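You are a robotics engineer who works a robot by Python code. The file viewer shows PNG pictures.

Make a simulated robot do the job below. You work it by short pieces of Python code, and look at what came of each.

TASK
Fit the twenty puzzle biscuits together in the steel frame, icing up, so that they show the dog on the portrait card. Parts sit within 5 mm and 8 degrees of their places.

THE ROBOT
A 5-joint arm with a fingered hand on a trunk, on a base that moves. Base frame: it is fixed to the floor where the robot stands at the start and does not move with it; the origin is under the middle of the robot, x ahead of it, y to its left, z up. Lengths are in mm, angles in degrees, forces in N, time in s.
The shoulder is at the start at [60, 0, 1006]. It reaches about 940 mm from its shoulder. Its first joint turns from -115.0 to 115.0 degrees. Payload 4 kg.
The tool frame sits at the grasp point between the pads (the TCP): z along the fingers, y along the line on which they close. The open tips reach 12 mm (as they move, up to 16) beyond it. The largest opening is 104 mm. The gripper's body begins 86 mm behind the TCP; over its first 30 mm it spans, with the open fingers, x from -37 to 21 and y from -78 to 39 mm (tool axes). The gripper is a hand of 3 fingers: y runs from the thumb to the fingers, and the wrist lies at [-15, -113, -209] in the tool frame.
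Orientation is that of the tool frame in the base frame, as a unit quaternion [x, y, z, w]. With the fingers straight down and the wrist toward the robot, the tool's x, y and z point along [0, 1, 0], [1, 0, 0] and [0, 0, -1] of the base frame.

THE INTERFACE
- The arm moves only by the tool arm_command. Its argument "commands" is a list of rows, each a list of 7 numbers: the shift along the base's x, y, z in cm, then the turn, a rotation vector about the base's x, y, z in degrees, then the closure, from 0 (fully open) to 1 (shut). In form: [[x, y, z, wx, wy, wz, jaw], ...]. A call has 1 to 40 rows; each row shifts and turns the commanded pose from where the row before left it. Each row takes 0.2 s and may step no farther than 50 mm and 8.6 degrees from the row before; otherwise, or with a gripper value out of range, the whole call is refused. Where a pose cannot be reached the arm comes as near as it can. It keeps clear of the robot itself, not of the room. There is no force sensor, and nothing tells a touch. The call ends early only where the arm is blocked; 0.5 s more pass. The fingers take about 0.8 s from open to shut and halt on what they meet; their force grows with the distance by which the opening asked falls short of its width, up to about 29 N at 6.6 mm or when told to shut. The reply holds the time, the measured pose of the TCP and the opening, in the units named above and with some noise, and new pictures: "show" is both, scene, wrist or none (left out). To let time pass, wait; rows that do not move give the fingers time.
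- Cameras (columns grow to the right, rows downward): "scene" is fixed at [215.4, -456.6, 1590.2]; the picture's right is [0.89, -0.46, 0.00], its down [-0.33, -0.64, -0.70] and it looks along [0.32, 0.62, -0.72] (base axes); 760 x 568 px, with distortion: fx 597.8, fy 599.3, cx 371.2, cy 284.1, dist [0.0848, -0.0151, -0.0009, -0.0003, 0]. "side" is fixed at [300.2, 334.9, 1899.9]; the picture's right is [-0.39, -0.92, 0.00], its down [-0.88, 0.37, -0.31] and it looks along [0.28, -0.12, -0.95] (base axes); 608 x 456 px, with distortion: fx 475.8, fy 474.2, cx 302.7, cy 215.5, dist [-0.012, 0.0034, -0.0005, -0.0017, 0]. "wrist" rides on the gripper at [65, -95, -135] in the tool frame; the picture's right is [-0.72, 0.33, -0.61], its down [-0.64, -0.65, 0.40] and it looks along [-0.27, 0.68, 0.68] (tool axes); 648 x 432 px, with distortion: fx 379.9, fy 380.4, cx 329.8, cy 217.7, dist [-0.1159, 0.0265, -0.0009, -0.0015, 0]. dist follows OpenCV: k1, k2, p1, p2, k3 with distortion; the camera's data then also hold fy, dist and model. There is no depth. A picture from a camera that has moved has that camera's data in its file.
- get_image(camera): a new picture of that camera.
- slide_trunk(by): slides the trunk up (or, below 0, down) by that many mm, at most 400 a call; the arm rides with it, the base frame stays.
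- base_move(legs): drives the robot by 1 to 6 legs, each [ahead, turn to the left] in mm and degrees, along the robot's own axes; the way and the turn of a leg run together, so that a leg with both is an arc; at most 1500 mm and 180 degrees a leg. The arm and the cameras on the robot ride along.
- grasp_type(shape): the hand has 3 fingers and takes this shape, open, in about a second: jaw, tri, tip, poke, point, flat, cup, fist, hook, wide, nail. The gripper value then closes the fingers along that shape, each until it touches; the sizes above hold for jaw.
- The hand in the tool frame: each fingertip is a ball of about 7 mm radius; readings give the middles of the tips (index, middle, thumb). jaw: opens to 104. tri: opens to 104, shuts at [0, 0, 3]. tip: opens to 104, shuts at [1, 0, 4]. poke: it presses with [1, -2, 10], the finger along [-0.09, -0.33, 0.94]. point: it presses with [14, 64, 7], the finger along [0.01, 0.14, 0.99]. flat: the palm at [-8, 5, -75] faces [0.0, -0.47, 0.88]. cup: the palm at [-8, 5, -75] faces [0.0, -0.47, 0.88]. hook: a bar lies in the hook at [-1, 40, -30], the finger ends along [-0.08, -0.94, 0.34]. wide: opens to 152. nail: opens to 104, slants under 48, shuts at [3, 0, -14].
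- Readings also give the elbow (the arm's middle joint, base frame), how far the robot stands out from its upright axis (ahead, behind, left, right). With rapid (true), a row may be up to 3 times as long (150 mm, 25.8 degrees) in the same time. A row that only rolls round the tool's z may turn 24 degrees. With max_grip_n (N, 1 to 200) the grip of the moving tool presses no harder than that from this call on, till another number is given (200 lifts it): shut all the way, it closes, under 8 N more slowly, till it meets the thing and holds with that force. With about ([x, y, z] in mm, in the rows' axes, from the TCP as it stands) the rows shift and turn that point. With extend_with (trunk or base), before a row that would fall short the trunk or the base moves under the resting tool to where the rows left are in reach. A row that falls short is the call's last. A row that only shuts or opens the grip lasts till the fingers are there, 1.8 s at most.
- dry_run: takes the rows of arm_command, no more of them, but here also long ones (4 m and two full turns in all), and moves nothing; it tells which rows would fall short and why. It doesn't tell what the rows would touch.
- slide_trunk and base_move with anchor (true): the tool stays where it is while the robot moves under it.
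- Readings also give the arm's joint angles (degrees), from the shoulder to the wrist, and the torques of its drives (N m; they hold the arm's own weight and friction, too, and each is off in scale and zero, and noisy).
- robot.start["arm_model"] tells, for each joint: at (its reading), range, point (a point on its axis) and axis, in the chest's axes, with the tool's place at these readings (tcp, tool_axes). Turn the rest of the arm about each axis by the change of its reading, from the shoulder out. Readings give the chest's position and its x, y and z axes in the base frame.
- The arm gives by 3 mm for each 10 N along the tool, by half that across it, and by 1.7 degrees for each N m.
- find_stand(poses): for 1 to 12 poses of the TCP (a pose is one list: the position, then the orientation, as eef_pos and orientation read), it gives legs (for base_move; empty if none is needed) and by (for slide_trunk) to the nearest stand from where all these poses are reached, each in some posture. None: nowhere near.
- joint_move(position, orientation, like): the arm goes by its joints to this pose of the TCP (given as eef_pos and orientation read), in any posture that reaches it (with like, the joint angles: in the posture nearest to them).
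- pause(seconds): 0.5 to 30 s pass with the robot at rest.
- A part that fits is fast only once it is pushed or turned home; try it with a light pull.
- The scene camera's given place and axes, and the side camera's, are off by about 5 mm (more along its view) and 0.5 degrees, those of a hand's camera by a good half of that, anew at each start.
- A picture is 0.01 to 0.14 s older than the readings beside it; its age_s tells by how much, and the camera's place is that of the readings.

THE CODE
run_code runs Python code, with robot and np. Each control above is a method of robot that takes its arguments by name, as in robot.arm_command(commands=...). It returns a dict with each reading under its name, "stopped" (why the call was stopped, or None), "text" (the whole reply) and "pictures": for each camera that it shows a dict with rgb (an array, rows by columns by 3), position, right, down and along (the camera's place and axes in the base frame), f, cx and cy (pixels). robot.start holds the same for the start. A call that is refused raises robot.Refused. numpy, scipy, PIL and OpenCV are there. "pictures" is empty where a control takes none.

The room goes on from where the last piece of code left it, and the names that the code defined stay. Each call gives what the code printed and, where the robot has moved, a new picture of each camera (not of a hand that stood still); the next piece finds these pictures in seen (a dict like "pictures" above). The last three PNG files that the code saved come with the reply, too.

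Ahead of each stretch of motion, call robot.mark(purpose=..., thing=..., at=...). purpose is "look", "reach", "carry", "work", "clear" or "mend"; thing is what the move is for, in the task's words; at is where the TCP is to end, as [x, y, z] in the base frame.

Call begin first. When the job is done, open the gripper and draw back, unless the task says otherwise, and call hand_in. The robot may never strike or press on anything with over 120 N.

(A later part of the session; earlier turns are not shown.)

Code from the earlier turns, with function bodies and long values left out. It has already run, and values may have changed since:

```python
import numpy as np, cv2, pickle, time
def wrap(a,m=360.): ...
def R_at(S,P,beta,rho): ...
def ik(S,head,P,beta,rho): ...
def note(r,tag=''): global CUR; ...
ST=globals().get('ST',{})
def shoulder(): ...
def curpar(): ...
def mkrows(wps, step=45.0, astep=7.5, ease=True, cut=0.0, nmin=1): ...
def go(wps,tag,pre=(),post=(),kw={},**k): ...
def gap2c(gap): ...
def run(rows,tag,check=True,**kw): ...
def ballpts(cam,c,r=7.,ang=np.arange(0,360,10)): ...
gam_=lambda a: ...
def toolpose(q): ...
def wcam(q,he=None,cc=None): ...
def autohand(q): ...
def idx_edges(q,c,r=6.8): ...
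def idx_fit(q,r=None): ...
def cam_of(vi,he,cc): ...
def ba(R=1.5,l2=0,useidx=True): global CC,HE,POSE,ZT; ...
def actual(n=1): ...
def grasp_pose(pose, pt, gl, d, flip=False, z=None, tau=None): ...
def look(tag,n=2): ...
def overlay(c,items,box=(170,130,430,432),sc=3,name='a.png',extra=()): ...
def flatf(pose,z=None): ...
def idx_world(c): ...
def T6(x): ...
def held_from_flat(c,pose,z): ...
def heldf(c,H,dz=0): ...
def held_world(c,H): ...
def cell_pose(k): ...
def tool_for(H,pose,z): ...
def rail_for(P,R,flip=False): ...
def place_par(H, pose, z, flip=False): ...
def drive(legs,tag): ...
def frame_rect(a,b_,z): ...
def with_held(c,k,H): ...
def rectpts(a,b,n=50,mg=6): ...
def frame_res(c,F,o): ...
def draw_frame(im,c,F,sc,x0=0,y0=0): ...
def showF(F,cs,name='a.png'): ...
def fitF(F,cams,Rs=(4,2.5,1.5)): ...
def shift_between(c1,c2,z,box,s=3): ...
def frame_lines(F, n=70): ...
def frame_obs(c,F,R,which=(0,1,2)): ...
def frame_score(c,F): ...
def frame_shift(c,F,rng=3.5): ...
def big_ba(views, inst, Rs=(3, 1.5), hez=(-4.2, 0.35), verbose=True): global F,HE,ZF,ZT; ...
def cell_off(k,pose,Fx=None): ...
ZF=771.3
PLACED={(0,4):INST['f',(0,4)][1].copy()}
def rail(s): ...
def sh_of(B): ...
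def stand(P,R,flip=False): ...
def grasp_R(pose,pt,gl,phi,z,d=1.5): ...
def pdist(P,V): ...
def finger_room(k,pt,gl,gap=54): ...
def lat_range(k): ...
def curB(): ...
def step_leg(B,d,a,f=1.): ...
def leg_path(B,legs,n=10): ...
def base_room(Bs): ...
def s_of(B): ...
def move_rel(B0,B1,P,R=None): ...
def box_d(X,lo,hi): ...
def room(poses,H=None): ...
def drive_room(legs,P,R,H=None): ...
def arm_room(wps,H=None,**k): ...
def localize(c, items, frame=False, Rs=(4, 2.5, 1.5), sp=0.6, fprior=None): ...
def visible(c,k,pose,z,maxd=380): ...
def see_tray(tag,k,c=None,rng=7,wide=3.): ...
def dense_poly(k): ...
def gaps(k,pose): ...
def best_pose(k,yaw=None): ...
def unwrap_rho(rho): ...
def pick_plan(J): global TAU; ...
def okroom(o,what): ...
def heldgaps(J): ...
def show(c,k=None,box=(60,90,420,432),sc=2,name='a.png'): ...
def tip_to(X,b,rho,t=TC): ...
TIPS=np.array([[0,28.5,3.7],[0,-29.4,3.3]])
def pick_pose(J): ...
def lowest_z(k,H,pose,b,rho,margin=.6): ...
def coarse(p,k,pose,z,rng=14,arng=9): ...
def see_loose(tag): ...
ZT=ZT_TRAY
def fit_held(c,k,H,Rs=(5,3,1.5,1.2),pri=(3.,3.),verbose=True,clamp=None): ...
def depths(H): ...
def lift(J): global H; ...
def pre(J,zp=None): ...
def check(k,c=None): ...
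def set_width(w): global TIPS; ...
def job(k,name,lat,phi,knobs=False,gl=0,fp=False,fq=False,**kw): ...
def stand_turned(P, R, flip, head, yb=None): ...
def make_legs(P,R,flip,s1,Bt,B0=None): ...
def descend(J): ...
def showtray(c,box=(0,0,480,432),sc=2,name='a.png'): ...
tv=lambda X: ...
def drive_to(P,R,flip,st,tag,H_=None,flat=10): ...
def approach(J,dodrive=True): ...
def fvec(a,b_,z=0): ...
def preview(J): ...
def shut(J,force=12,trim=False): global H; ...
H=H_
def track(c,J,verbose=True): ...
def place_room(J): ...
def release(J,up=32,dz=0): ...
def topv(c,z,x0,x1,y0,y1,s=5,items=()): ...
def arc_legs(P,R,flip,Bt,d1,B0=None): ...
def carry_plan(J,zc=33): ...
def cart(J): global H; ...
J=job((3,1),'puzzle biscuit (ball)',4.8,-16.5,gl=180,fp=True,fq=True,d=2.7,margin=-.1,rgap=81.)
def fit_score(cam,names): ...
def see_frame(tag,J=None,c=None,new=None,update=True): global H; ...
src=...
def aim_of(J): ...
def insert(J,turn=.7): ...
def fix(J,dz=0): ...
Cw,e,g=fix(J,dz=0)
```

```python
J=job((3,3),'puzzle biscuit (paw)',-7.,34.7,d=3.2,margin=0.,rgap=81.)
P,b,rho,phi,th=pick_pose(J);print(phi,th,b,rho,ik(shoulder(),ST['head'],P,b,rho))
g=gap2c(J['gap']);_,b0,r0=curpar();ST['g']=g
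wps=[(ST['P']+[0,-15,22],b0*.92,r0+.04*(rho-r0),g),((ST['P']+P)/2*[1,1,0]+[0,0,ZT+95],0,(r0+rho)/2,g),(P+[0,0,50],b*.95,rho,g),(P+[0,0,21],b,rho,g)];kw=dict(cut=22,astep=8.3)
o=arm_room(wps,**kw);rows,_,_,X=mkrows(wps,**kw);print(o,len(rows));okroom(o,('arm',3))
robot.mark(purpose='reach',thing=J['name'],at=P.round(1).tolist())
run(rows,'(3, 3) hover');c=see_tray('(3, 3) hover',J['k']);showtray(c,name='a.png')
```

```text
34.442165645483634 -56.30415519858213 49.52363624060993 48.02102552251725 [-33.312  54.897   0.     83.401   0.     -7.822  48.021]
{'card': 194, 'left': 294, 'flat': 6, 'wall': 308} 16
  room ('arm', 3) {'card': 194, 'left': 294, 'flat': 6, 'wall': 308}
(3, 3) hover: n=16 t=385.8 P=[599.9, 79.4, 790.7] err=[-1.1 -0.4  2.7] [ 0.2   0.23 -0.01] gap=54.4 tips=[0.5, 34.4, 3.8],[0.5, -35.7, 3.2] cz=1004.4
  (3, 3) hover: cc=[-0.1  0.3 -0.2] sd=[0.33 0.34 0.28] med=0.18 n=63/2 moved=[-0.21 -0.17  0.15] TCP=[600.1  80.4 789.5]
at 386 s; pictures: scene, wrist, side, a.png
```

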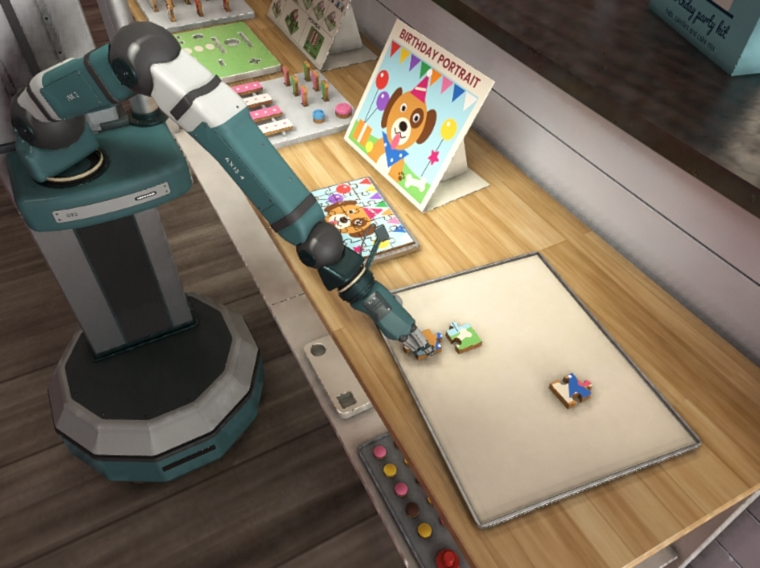

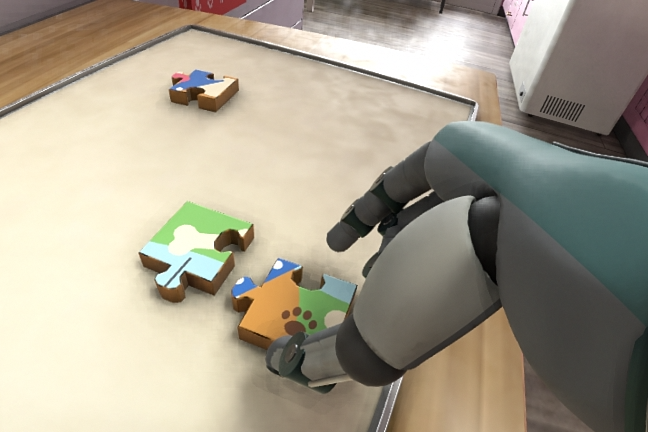

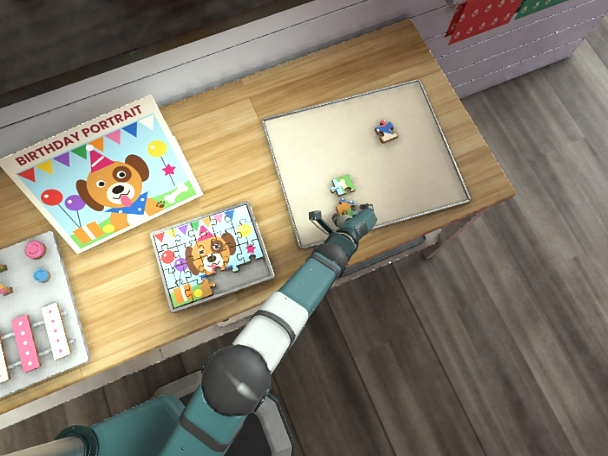

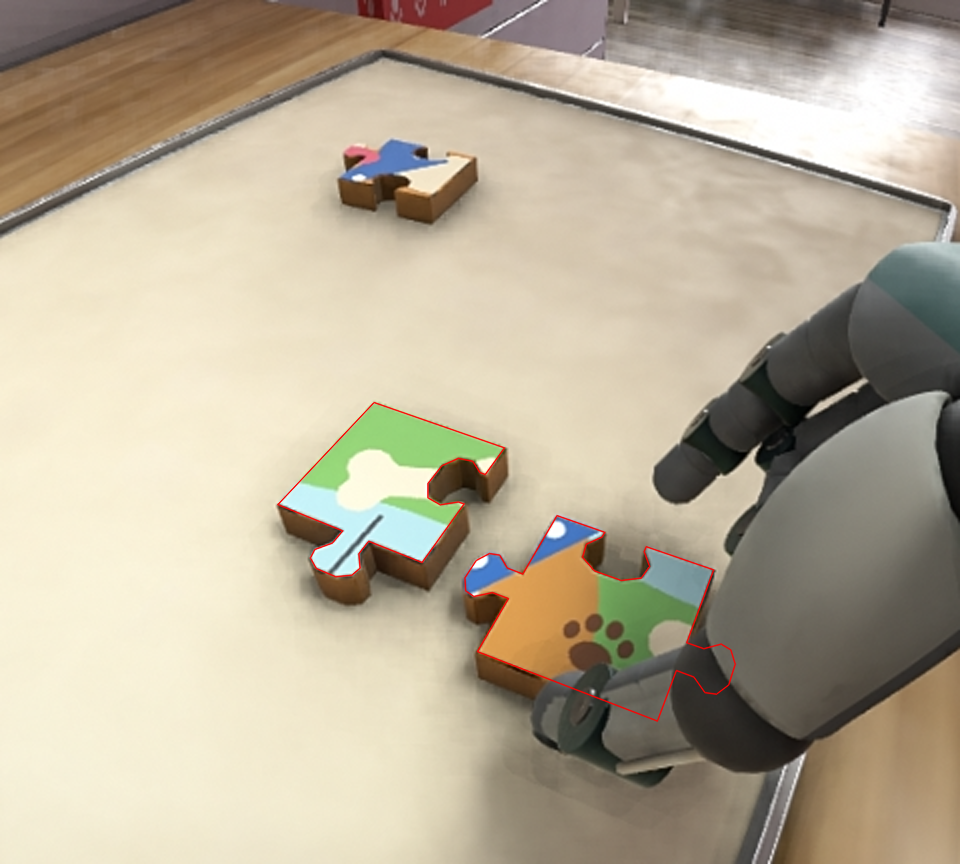

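```python
c=descend(J); left=pick_pose(J)[0]-ST['P']
c=shut(J,trim=abs(left[2])>.7); overlay(c,[(J['k'],heldf(c,H))],box=(160,180,440,432),sc=3,name='b.png')
print([ (H[0].T@(np.array(t)-H[1])).round(1) for t in TIPS])
J['cardmin']=45
wps,kw,legs,Pt=carry_plan(J)
```

```text
(3, 3) down: n=4 t=387.5 P=[601.3, 79.9, 765.0] err=[ 0.5  0.3 -2. ] [ 0.29 -0.01 -0.12] gap=54.4 tips=[0.5, 34.4, 3.8],[0.7, -35.6, 3.2] cz=1004.4
  (3, 3) down: cc=[-0.2 -0.1  0.8] sd=[0.29 0.32 0.23] med=0.17 n=64/3 moved=[-0.12  0.37 -0.17] TCP=[600.3  80.9 766.4]
  left [ 0.33 -0.96  0.58] dtq [ 0.1   1.45  0.    0.72 -0.07  0.46 -0.1 ]
(3, 3) shut: n=2 t=388.8 P=[599.9, 80.6, 766.4] err=[-0.4 -0.3  0. ] [ 0.18 -0.15 -0.16] gap=41.9 tips=[0.0, 25.9, 3.7],[0.6, -30.3, 3.3] cz=1004.4
  (3, 3) shut: cc=[-0.4  0.1 -0.2] sd=[0.29 0.32 0.24] med=0.19 n=57/3 moved=[-0.06  1.84 -0.25] TCP=[599.6  81.  766. ]
  held shift [-0.02  0.03 -0.01  0.36 -0.55  0.03 -0.02] med 0.18 111 depths [4.4, 4.12]
  pinch middle in tool [ 3.1 -0.8  0.5]
[array([27.6, -7.5, -4.4]), array([-29.4,  -8.2,  -4.1])]
  carry f 0.85 legs [[585.6, -1.2], [0.0, 27.1]] to [160.8 144.7 -63.7] hand ends [607. 313. 803.] {'card': 98, 'left': 46, 'flat': 3, 'wall': 348} {'card': 98, 'left': 46, 'flat': 20, 'wall': 346, 'base': 50, 'table': 107}
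at 389 s; pictures: scene, wrist, side, b.png
```

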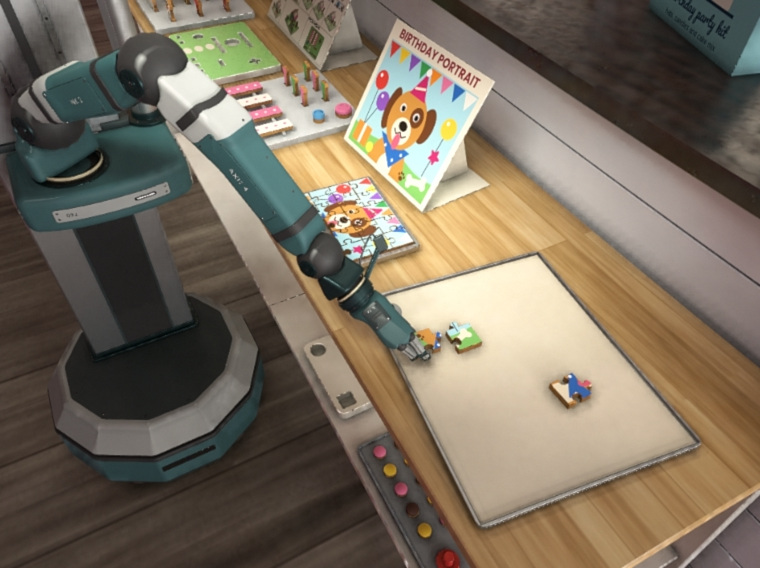

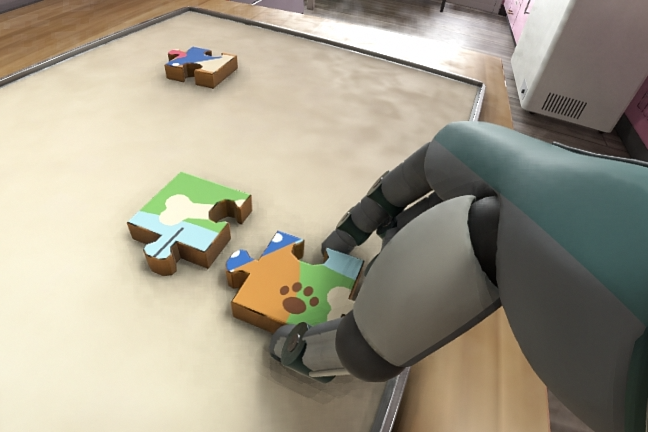

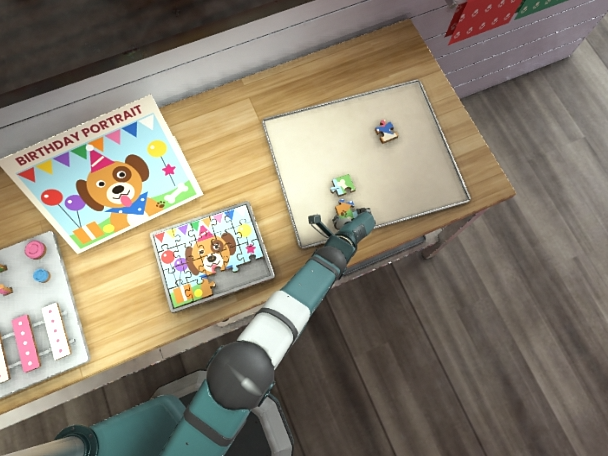

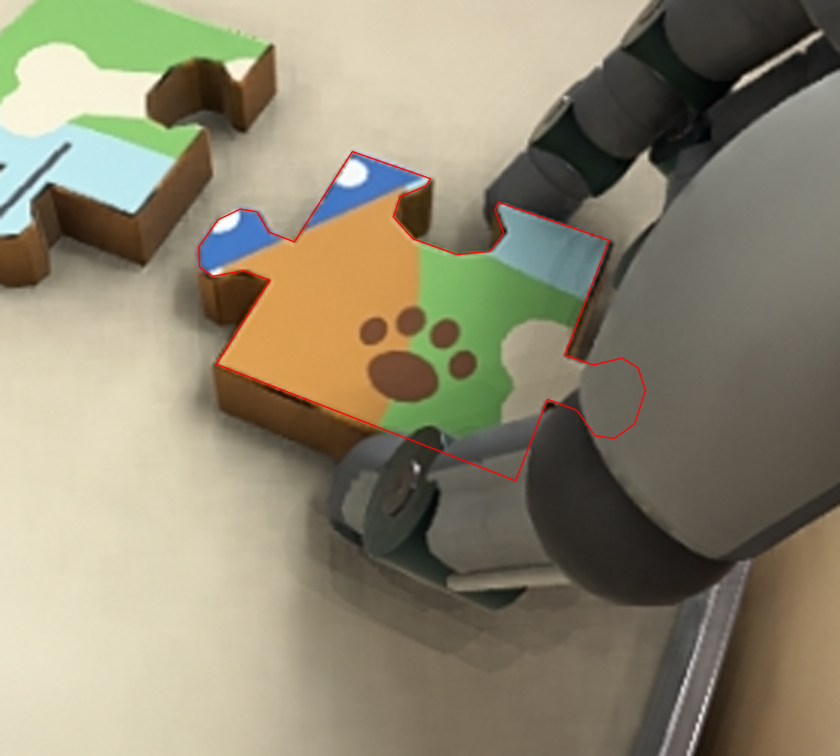

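```python
J['fs']=(.5,.6,.7)
c=lift(J); c=cart(J)
tp=best_pose(J['k']);print(cell_off(J['k'],tp),place_par(H,tp,ZF+18,J['fq']))
J['lead']=(-.1,.5)
c=pre(J,zp=18); heldgaps(J); show(c,J['k'],box=(60,100,460,432),sc=3)
print(gaps(J['k'],best_pose(J['k'])))
```

```text
carry f 0.5 legs [[585.6, -1.2], [0.0, 27.1]] to [160.8 144.7 -63.7] hand ends [660. 133. 803.] {'card': 143, 'left': 208, 'flat': 4, 'wall': 377} {'card': 143, 'left': 208, 'flat': 20, 'wall': 327, 'base': 50, 'table': 100}
(3, 3) lift: n=11 t=392.3 P=[607.6, 500.3, 802.0] err=[ 0.2 -1.1 -1.1] [-0.04  0.19 -0.09] gap=39.5 tips=[0.0, 25.9, 3.7],[3.6, -29.9, 3.3] cz=1004.4
  held shift [ 0.65  0.75 -0.   -0.33  1.29 -2.3  -0.07] med 0.12 114 depths [3.82, 4.84]
  room ('drive', 10) {'card': 143, 'left': 208, 'flat': 18, 'wall': 326, 'base': 50}
(3, 3) over [[604.4, -1.2], [0.0, 28.9]] t 397.7 chest [161.5, 122.2, 1005.2] -61.74 P [660.5 126.1 801.9]
  held shift [ 0.04 -0.11 -0.7  -1.43 -0.17  1.11 -0.05] med 0.19 113 depths [3.97, 3.53]
[-0.266  0.025  0.124] (array([562.483, 381.69 , 788.229]), np.float64(49.37226558865642), np.float64(52.65949776342693), array([0.171, 1.49 , 1.795]))
  aim [-0.27  0.02  0.12] zp 18 yaw/tilt left [0.17 1.49 1.79] q [-97.  29.   0. 138.   0. -36.  53.]
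  room ('arm', -3) {'card': 188, 'left': 350, 'flat': 4, 'wall': 331}
(3, 3) pre: n=9 t=400.0 P=[562.2, 381.5, 789.1] err=[-0.3 -0.2  0.9] [ 0.13 -0.02 -0.23] gap=40.0 tips=[0.0, 25.9, 3.7],[0.2, -29.4, 2.7] cz=1005.2
  held shift [ 0.2   0.12 -0.49 -1.44  0.24  1.39 -0.08] med 0.17 112 depths [3.99, 3.95]
  (3, 3) pre: start=[-0.6 -0.6] cc=[ 0.3 -0.1 -0.7] sd=[0.09 0.08 0.13] med=0.15 inl=1056/1276 nf=228 np=14  held off=[0.37 0.17 0.51] z=17.9 tilt=[2.  1.9]
  gaps {(2, 3): 0.8, 'near': 1.6}
{(2, 3): np.float64(1.4653475751269043), 'near': np.float64(1.1896437568035765)}
at 400 s; pictures: scene, wrist, side, a.png
```

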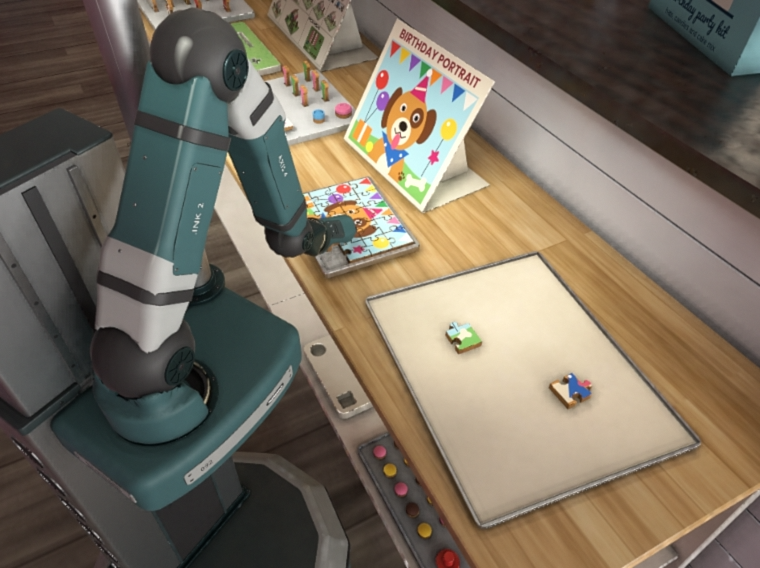

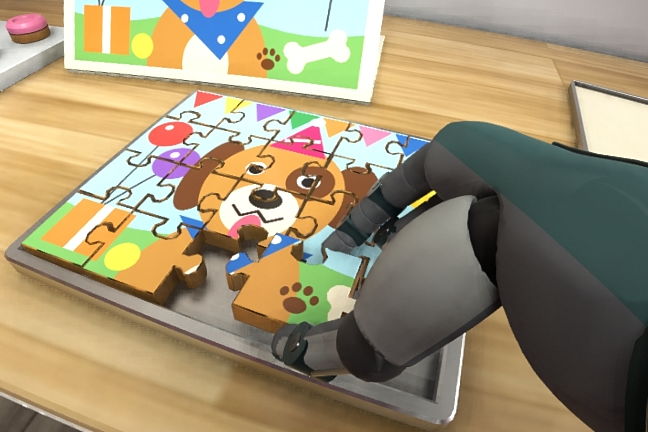

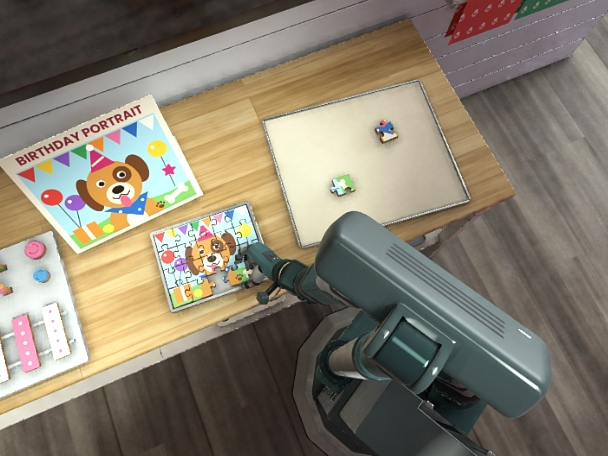

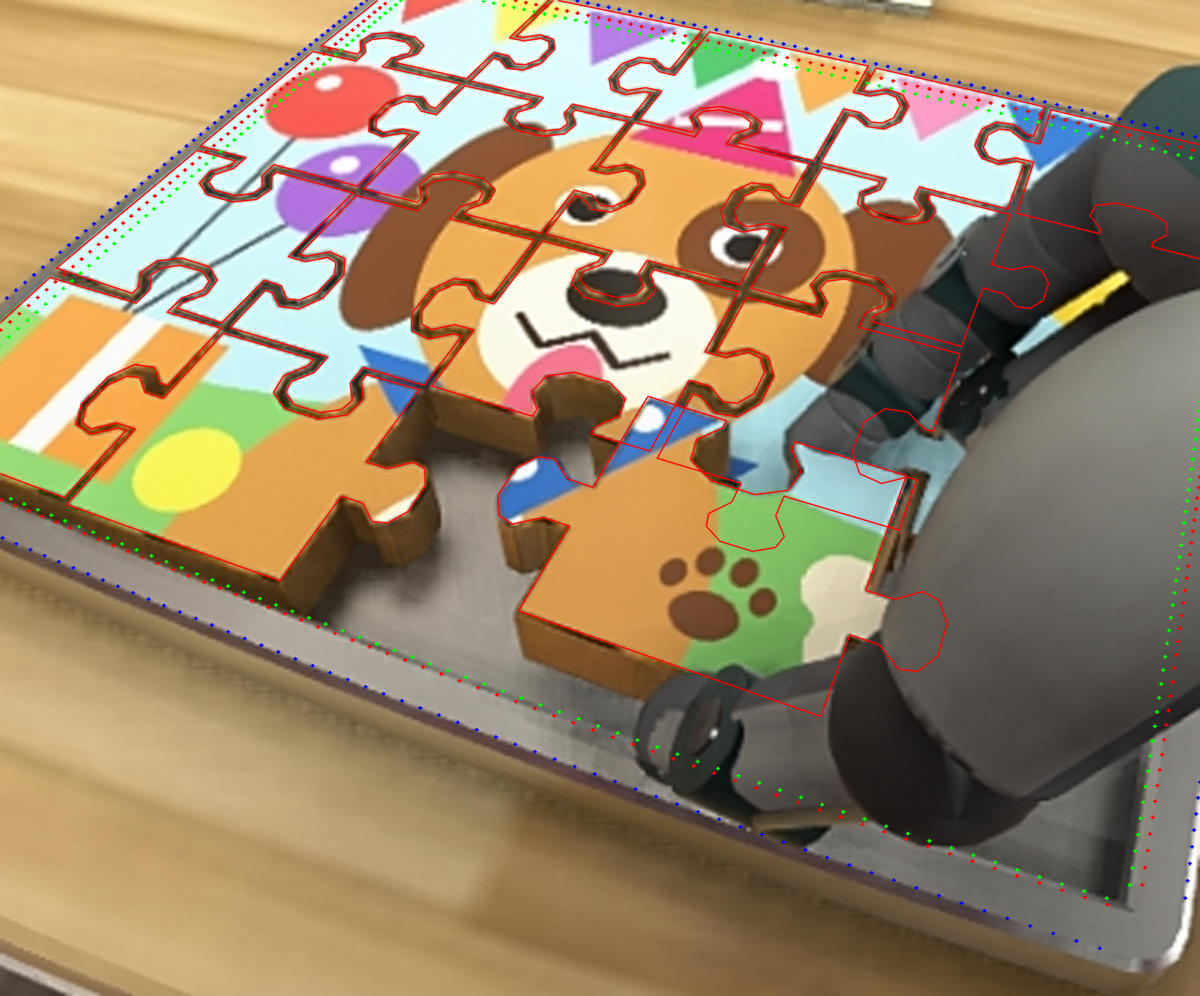

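```python
J['aim']=(-.05,.1,.4);J['margin']=-.1
Cw,e,g=insert(J); show(J['c'],J['k'],box=(180,180,420,432),sc=4)
```

```text
insert by [-0.43 -0.05 -2.65] to top 15.2
(3, 3) in: n=1 t=400.5 P=[562.6, 381.9, 784.6] err=[ 0.1  0.3 -0.6] [ 0.21  0.05 -0.18] gap=40.0 tips=[0.0, 25.9, 3.7],[2.6, -29.9, 3.2] cz=1005.2
  held shift [ 0.53  0.78 -0.06 -0.76  1.13 -0.43 -0.11] med 0.13 118 depths [3.91, 4.77]
  (3, 3) in: start=[0.  0.6] cc=[0.  0.5 0.2] sd=[0.09 0.08 0.12] med=0.15 inl=1068/1283 nf=235 np=14  held off=[ 0.45  1.04 -1.25] z=15.5 tilt=[2.9 2.6]
  dtq [ 0.02  0.45  0.3  -0.26  0.    0.   -0.01]
  gaps {(2, 3): 0.3, 'near': 1.4}
at 401 s; pictures: scene, wrist, side, a.png
```

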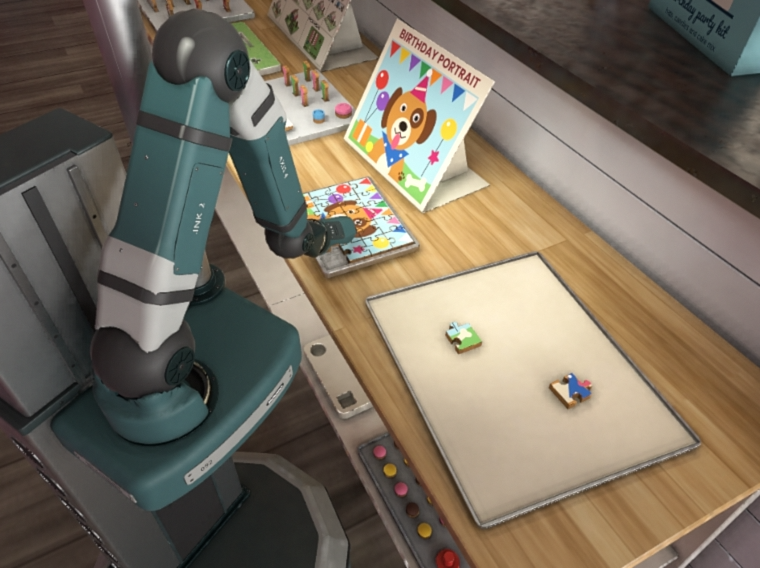

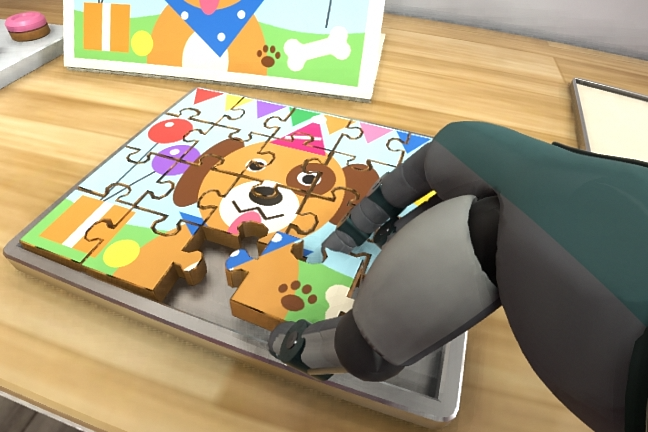

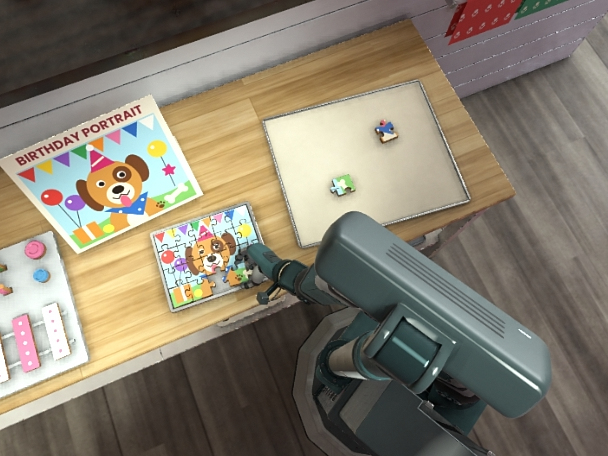

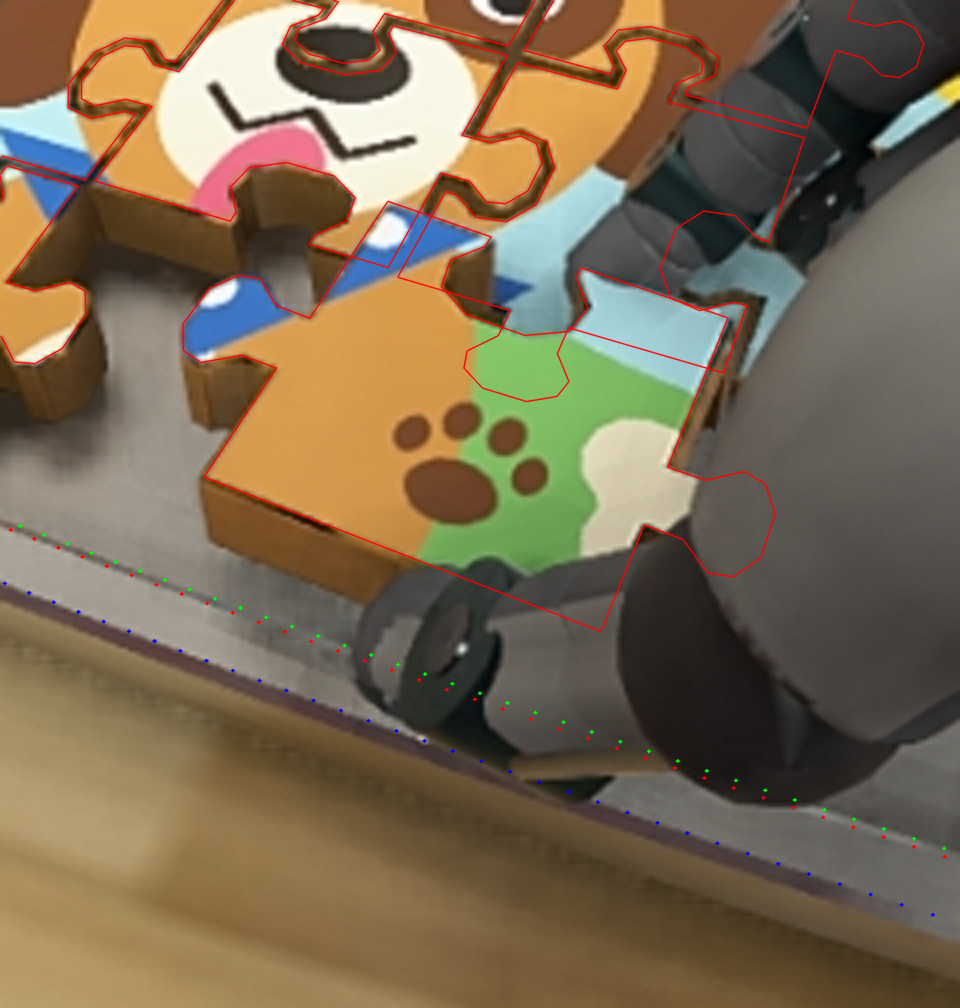

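```python
for yaw in(-.4,0,.4): print(yaw,place_par(H,cell_pose(J['k'])+[0,0,yaw],ZF+14,False)[3].round(2))
J['aim']=(-.2,.35,0.);J['margin']=-.3
Cw,e,g=insert(J,turn=.3); show(J['c'],J['k'],box=(180,180,420,432),sc=4)
```

```text
-0.4 [0.18 1.59 1.87]
0 [0.15 1.29 1.55]
0.4 [0.12 0.99 1.22]
  insert by [-0.38 -0.69 -0.99] to top 14.4
(3, 3) in: n=1 t=401.2 P=[561.9, 381.6, 785.0] err=[-0.4  0.4  0.9] [ 0.34 -0.03 -0.13] gap=39.8 tips=[0.0, 25.9, 3.7],[2.6, -29.9, 3.2] cz=1005.2
  held shift [ 0.52  0.77 -0.06 -1.01  1.08 -0.6  -0.11] med 0.16 117 depths [3.97, 4.79]
  (3, 3) in: start=[-1.2 -1.2] cc=[-0.1 -0.4 -0.8] sd=[0.09 0.08 0.12] med=0.15 inl=1074/1271 nf=215 np=14  held off=[-0.57  0.12 -0.08] z=14.2 tilt=[1.3 1.5]
  dtq [-0.07 -0.01  0.21 -0.17  0.04  0.18  0.04]
  gaps {(2, 3): 1.7, 'near': 0.9}
at 401 s; pictures: scene, wrist, side, a.png
```

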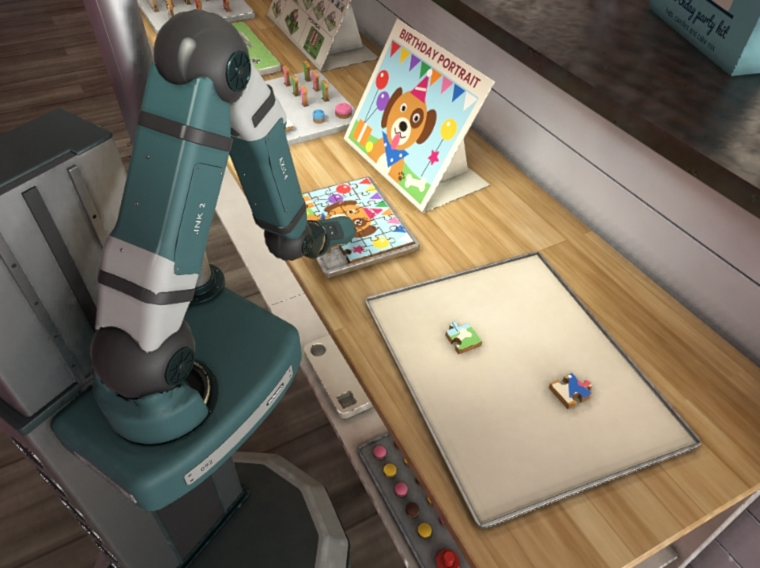

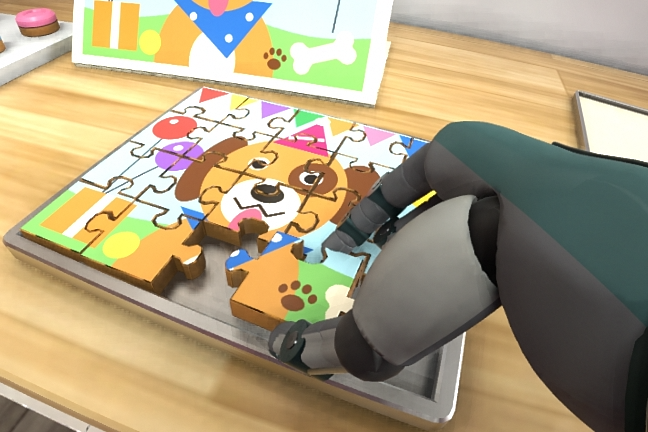

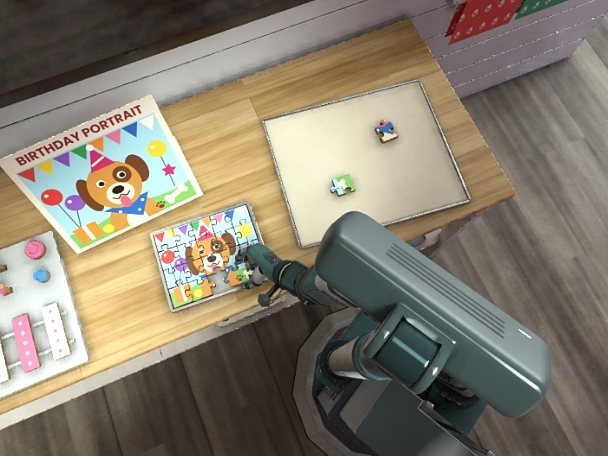

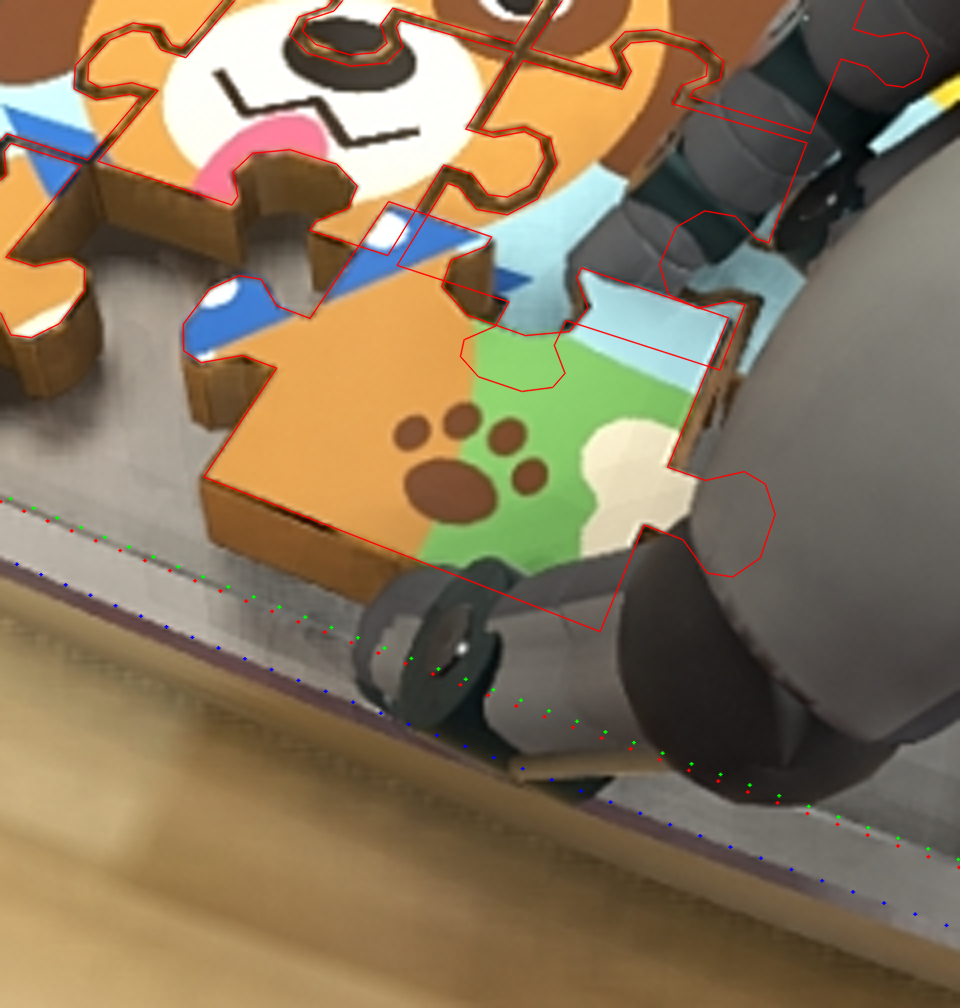

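```python
c=release(J); show(c,None,box=(0,60,480,432),sc=3)
print({k:cell_off(k,PLACED[k]).round(1).tolist() for k in sorted(PLACED)})
for k in((3,2),(3,4)): print(k,cell_off(k,best_pose(k)).round(2),{j:round(float(v),1) for j,v in gaps(k,best_pose(k)).items()})
```

```text
(3, 3) up: n=4 t=403.2 P=[561.9, 381.5, 816.2] err=[-0.   0.5  0.3] [ 0.34 -0.03 -0.14] gap=80.7 tips=[0.4, 48.0, 4.0],[-0.7, -48.7, 3.4] cz=1005.2
  (3, 3) seated: start=[-0.6 -0.6] cc=[-0.1 -0.2 -0.5] sd=[0.1  0.09 0.14] med=0.14 inl=1083/1276 nf=158 np=15 
  SEATED (3, 3) off [-0.56 -1.34  0.81] dz -0.1 tilt [0.6 0.6] med 0.15 gaps {(2, 3): 0.9, 'near': 0.6}
{(0, 0): [0.6, 0.1, -0.3], (0, 1): [-0.0, 0.6, 0.2], (0, 2): [-0.1, 0.4, -0.1], (0, 3): [-0.4, 0.5, -0.5], (0, 4): [-1.4, 0.5, 0.0], (1, 0): [-0.3, 0.3, 0.5], (1, 1): [-0.2, 0.6, 0.8], (1, 2): [0.4, 1.1, 0.1], (1, 3): [-0.0, 0.1, -0.8], (1, 4): [-0.7, -0.1, 0.1], (2, 0): [-0.4, -0.1, -0.7], (2, 1): [-0.8, -0.1, 0.9], (2, 2): [0.1, 0.3, 0.5], (2, 3): [-0.6, 0.2, 0.4], (2, 4): [-0.9, 0.1, -0.2], (3, 0): [-0.6, -1.4, 1.3], (3, 1): [-0.4, -0.8, 1.5], (3, 3): [-0.6, -1.3, 0.8]}
(3, 2) [-0.27 -0.74  0.4 ] {(2, 2): 1.1, (3, 1): 1.2, (3, 3): 0.8, 'near': 1.0}
(3, 4) [-0.42 -0.61  0.3 ] {(2, 4): 1.3, (3, 3): 1.1, 'near': 0.9, 'right': 0.7}
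at 403 s; pictures: scene, wrist, side, a.png
```

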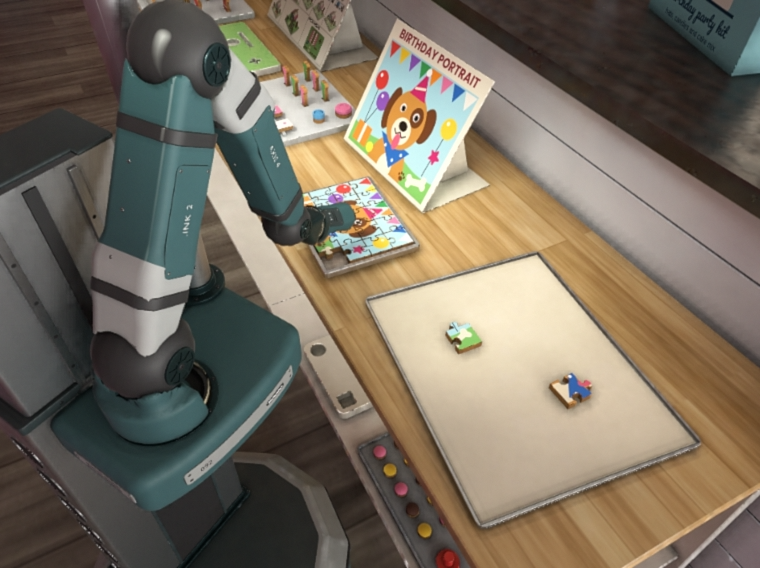

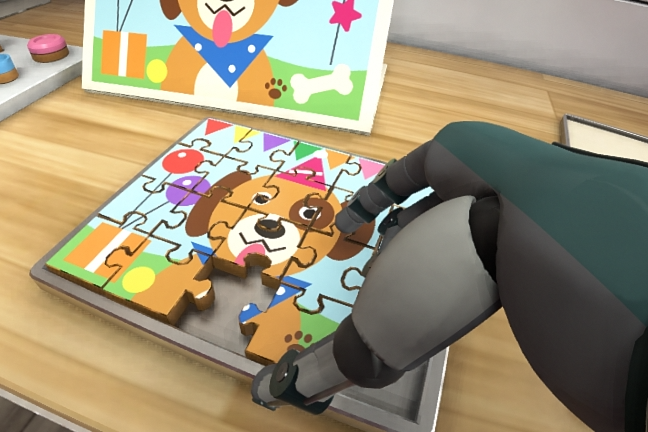

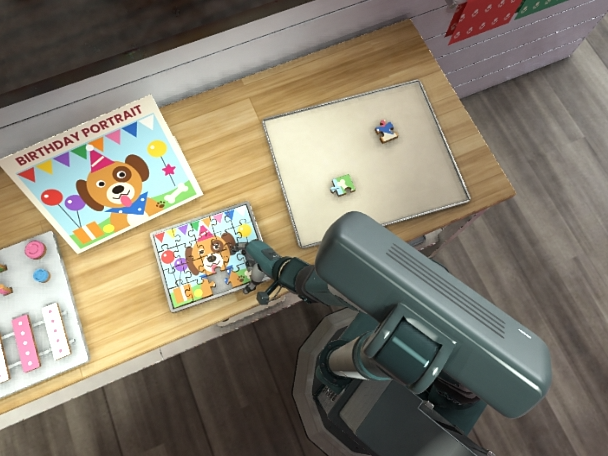

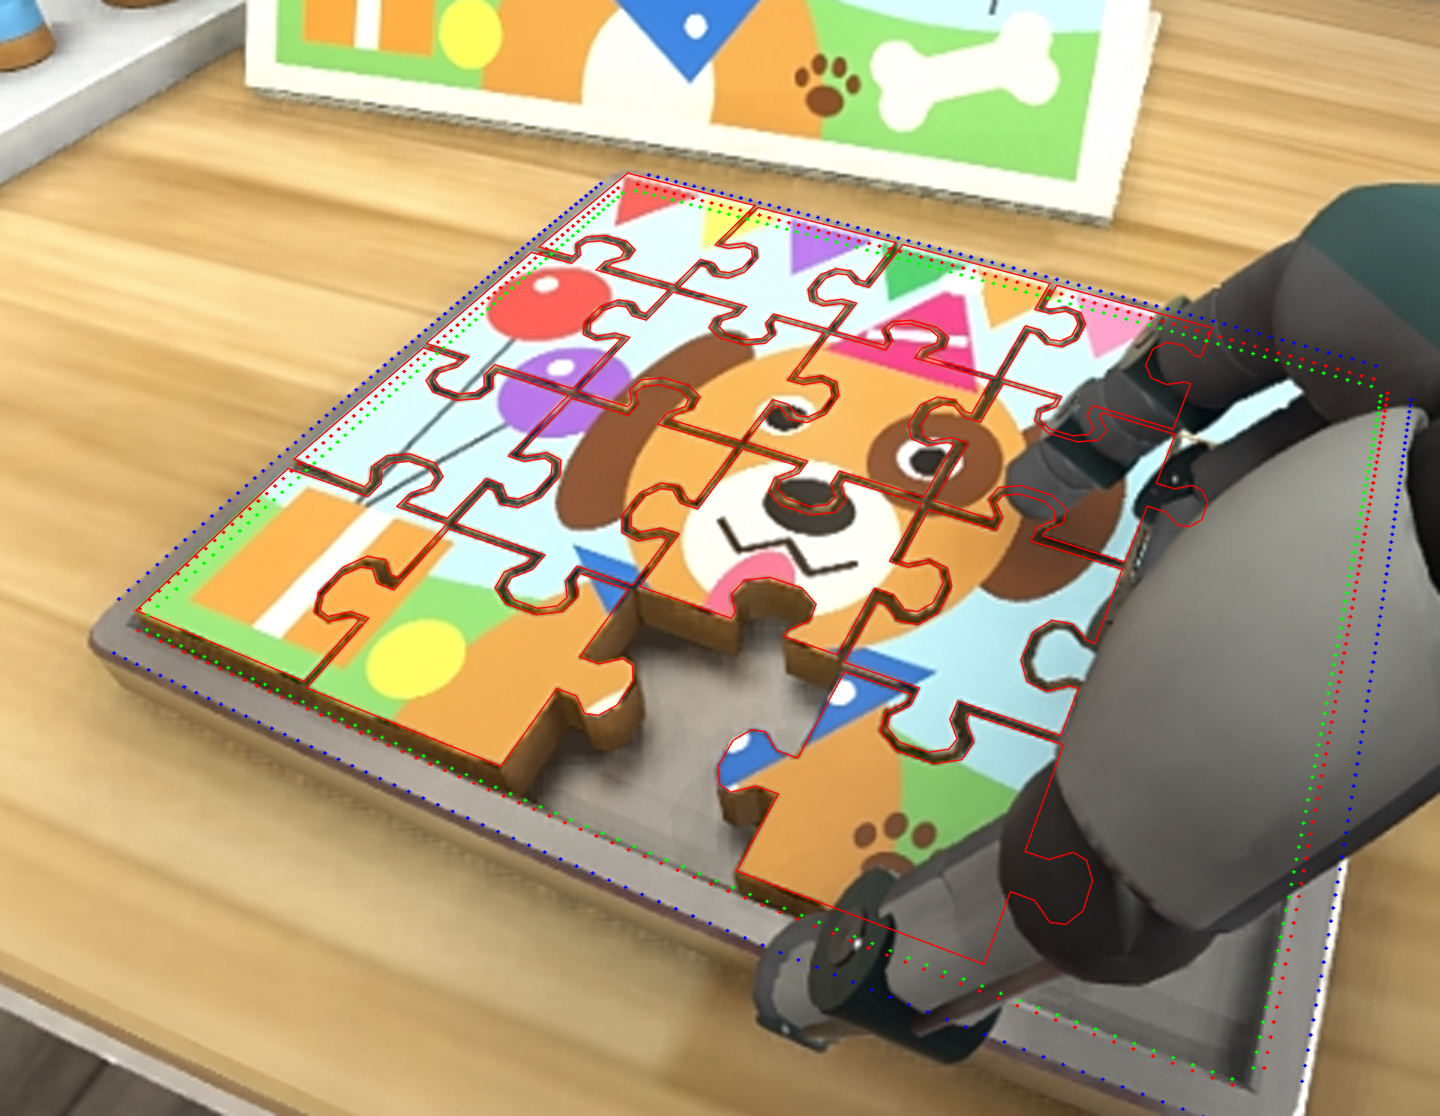

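```python
J=job((3,2),'puzzle biscuit (bandana)',-1.1,-10,knobs=True,gl=-4.7,d=2.5,margin=-.1,rgap=90.)
P,R,st,legs=pick_plan(J); print(legs.round(1),st[1].round())
robot.mark(purpose='reach',thing=J['name'],at=P.round(1).tolist())
lg=[[0,-90-ST['head']]]; okroom(drive_room(lg,ST['P'],ST['R']),('drive',15)); drive(lg,'(3, 2) stand')
c=approach(J,dodrive=False); showtray(c,name='a.png')
c=descend(J); left=pick_pose(J)[0]-ST['P']
c=shut(J,trim=abs(left[2])>.7); overlay(c,[(J['k'],heldf(c,H))],box=(160,180,440,432),sc=3,name='b.png')
print([ (H[0].T@(np.array(t)-H[1])).round(1) for t in TIPS])
J['cardmin']=45
wps,kw,legs,Pt=carry_plan(J)
```

```text
[[  0.  -28.3]
 [ -3.4  -0. ]] [160. 126. -90.]
  room ('drive', 15) {'card': 189, 'left': 388, 'flat': 34, 'wall': 348, 'base': 53}
(3, 2) stand [[0.0, -28.3]] t 405.1 chest [161.5, 122.4, 1005.2] -90.01 P [636.5 161.  816.7]
  phi -9.8 th -16.2 q [-74.  45.   0.  95.   0.   2. -16.]
  room ('arm', 3) {'card': 299, 'left': 592, 'flat': 6, 'wall': 187}
(3, 2) hover: n=9 t=407.3 P=[780.7, -113.1, 788.8] err=[-0.1 -1.3 -0.4] [-0.16 -0.15 -0.05] gap=67.4 tips=[-0.3, 40.3, 3.9],[-0.4, -41.9, 2.9] cz=1005.2
  (3, 2) hover: cc=[-0.   0.   0.8] sd=[0.59 0.59 0.29] med=0.14 n=81/1 moved=[-0.12  0.66 -0.1 ] TCP=[ 781.1 -112.6  789.6]
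(3, 2) down: n=4 t=408.3 P=[779.8, -111.1, 767.8] err=[-0.9  0.1 -0.4] [-0.13 -0.14  0.13] gap=67.4 tips=[-0.3, 40.3, 3.9],[-0.4, -41.9, 2.9] cz=1005.2
  (3, 2) down: cc=[-0.1  0.   0.4] sd=[0.56 0.56 0.3 ] med=0.14 n=63/1 moved=[ 0.45 -0.19 -0.1 ] TCP=[ 780.  -110.6  768.3]
  left [ 1.17 -0.84 -0.05] dtq [ 0.33 -0.04 -0.11  0.33 -0.04 -0.02 -0.01]
(3, 2) shut: n=2 t=409.8 P=[780.0, -111.1, 767.8] err=[ 0.  -0.5 -0.5] [-0.13 -0.14  0.13] gap=53.4 tips=[0.4, 31.7, 4.5],[0.1, -37.2, 2.9] cz=1005.2
  (3, 2) shut: cc=[-0.   0.  -0.2] sd=[0.58 0.57 0.32] med=0.09 n=55/1 moved=[-1.81 -0.15 -1.06] TCP=[ 780.4 -110.7  767.9]
  held shift [-0.    0.03  0.01 -0.11 -0.12  0.04 -0.05] med 0.1 104 depths [2.74, 3.23]
  pinch middle in tool [-1.5 -0.9  0.8]
[array([40.8, -2.2, -2.7]), array([-29.1,   2. ,  -3.2])]
  carry f 1 legs [[-513.5, 0.2]] to [160.9 635.8 -89.8] hand ends [573. 439. 805.] {'card': 431, 'left': 737, 'flat': 3, 'wall': 190} {'card': 178, 'left': 233, 'flat': 20, 'wall': 395, 'base': 52, 'table': 73}
at 410 s; pictures: scene, wrist, side, a.png, b.png
```

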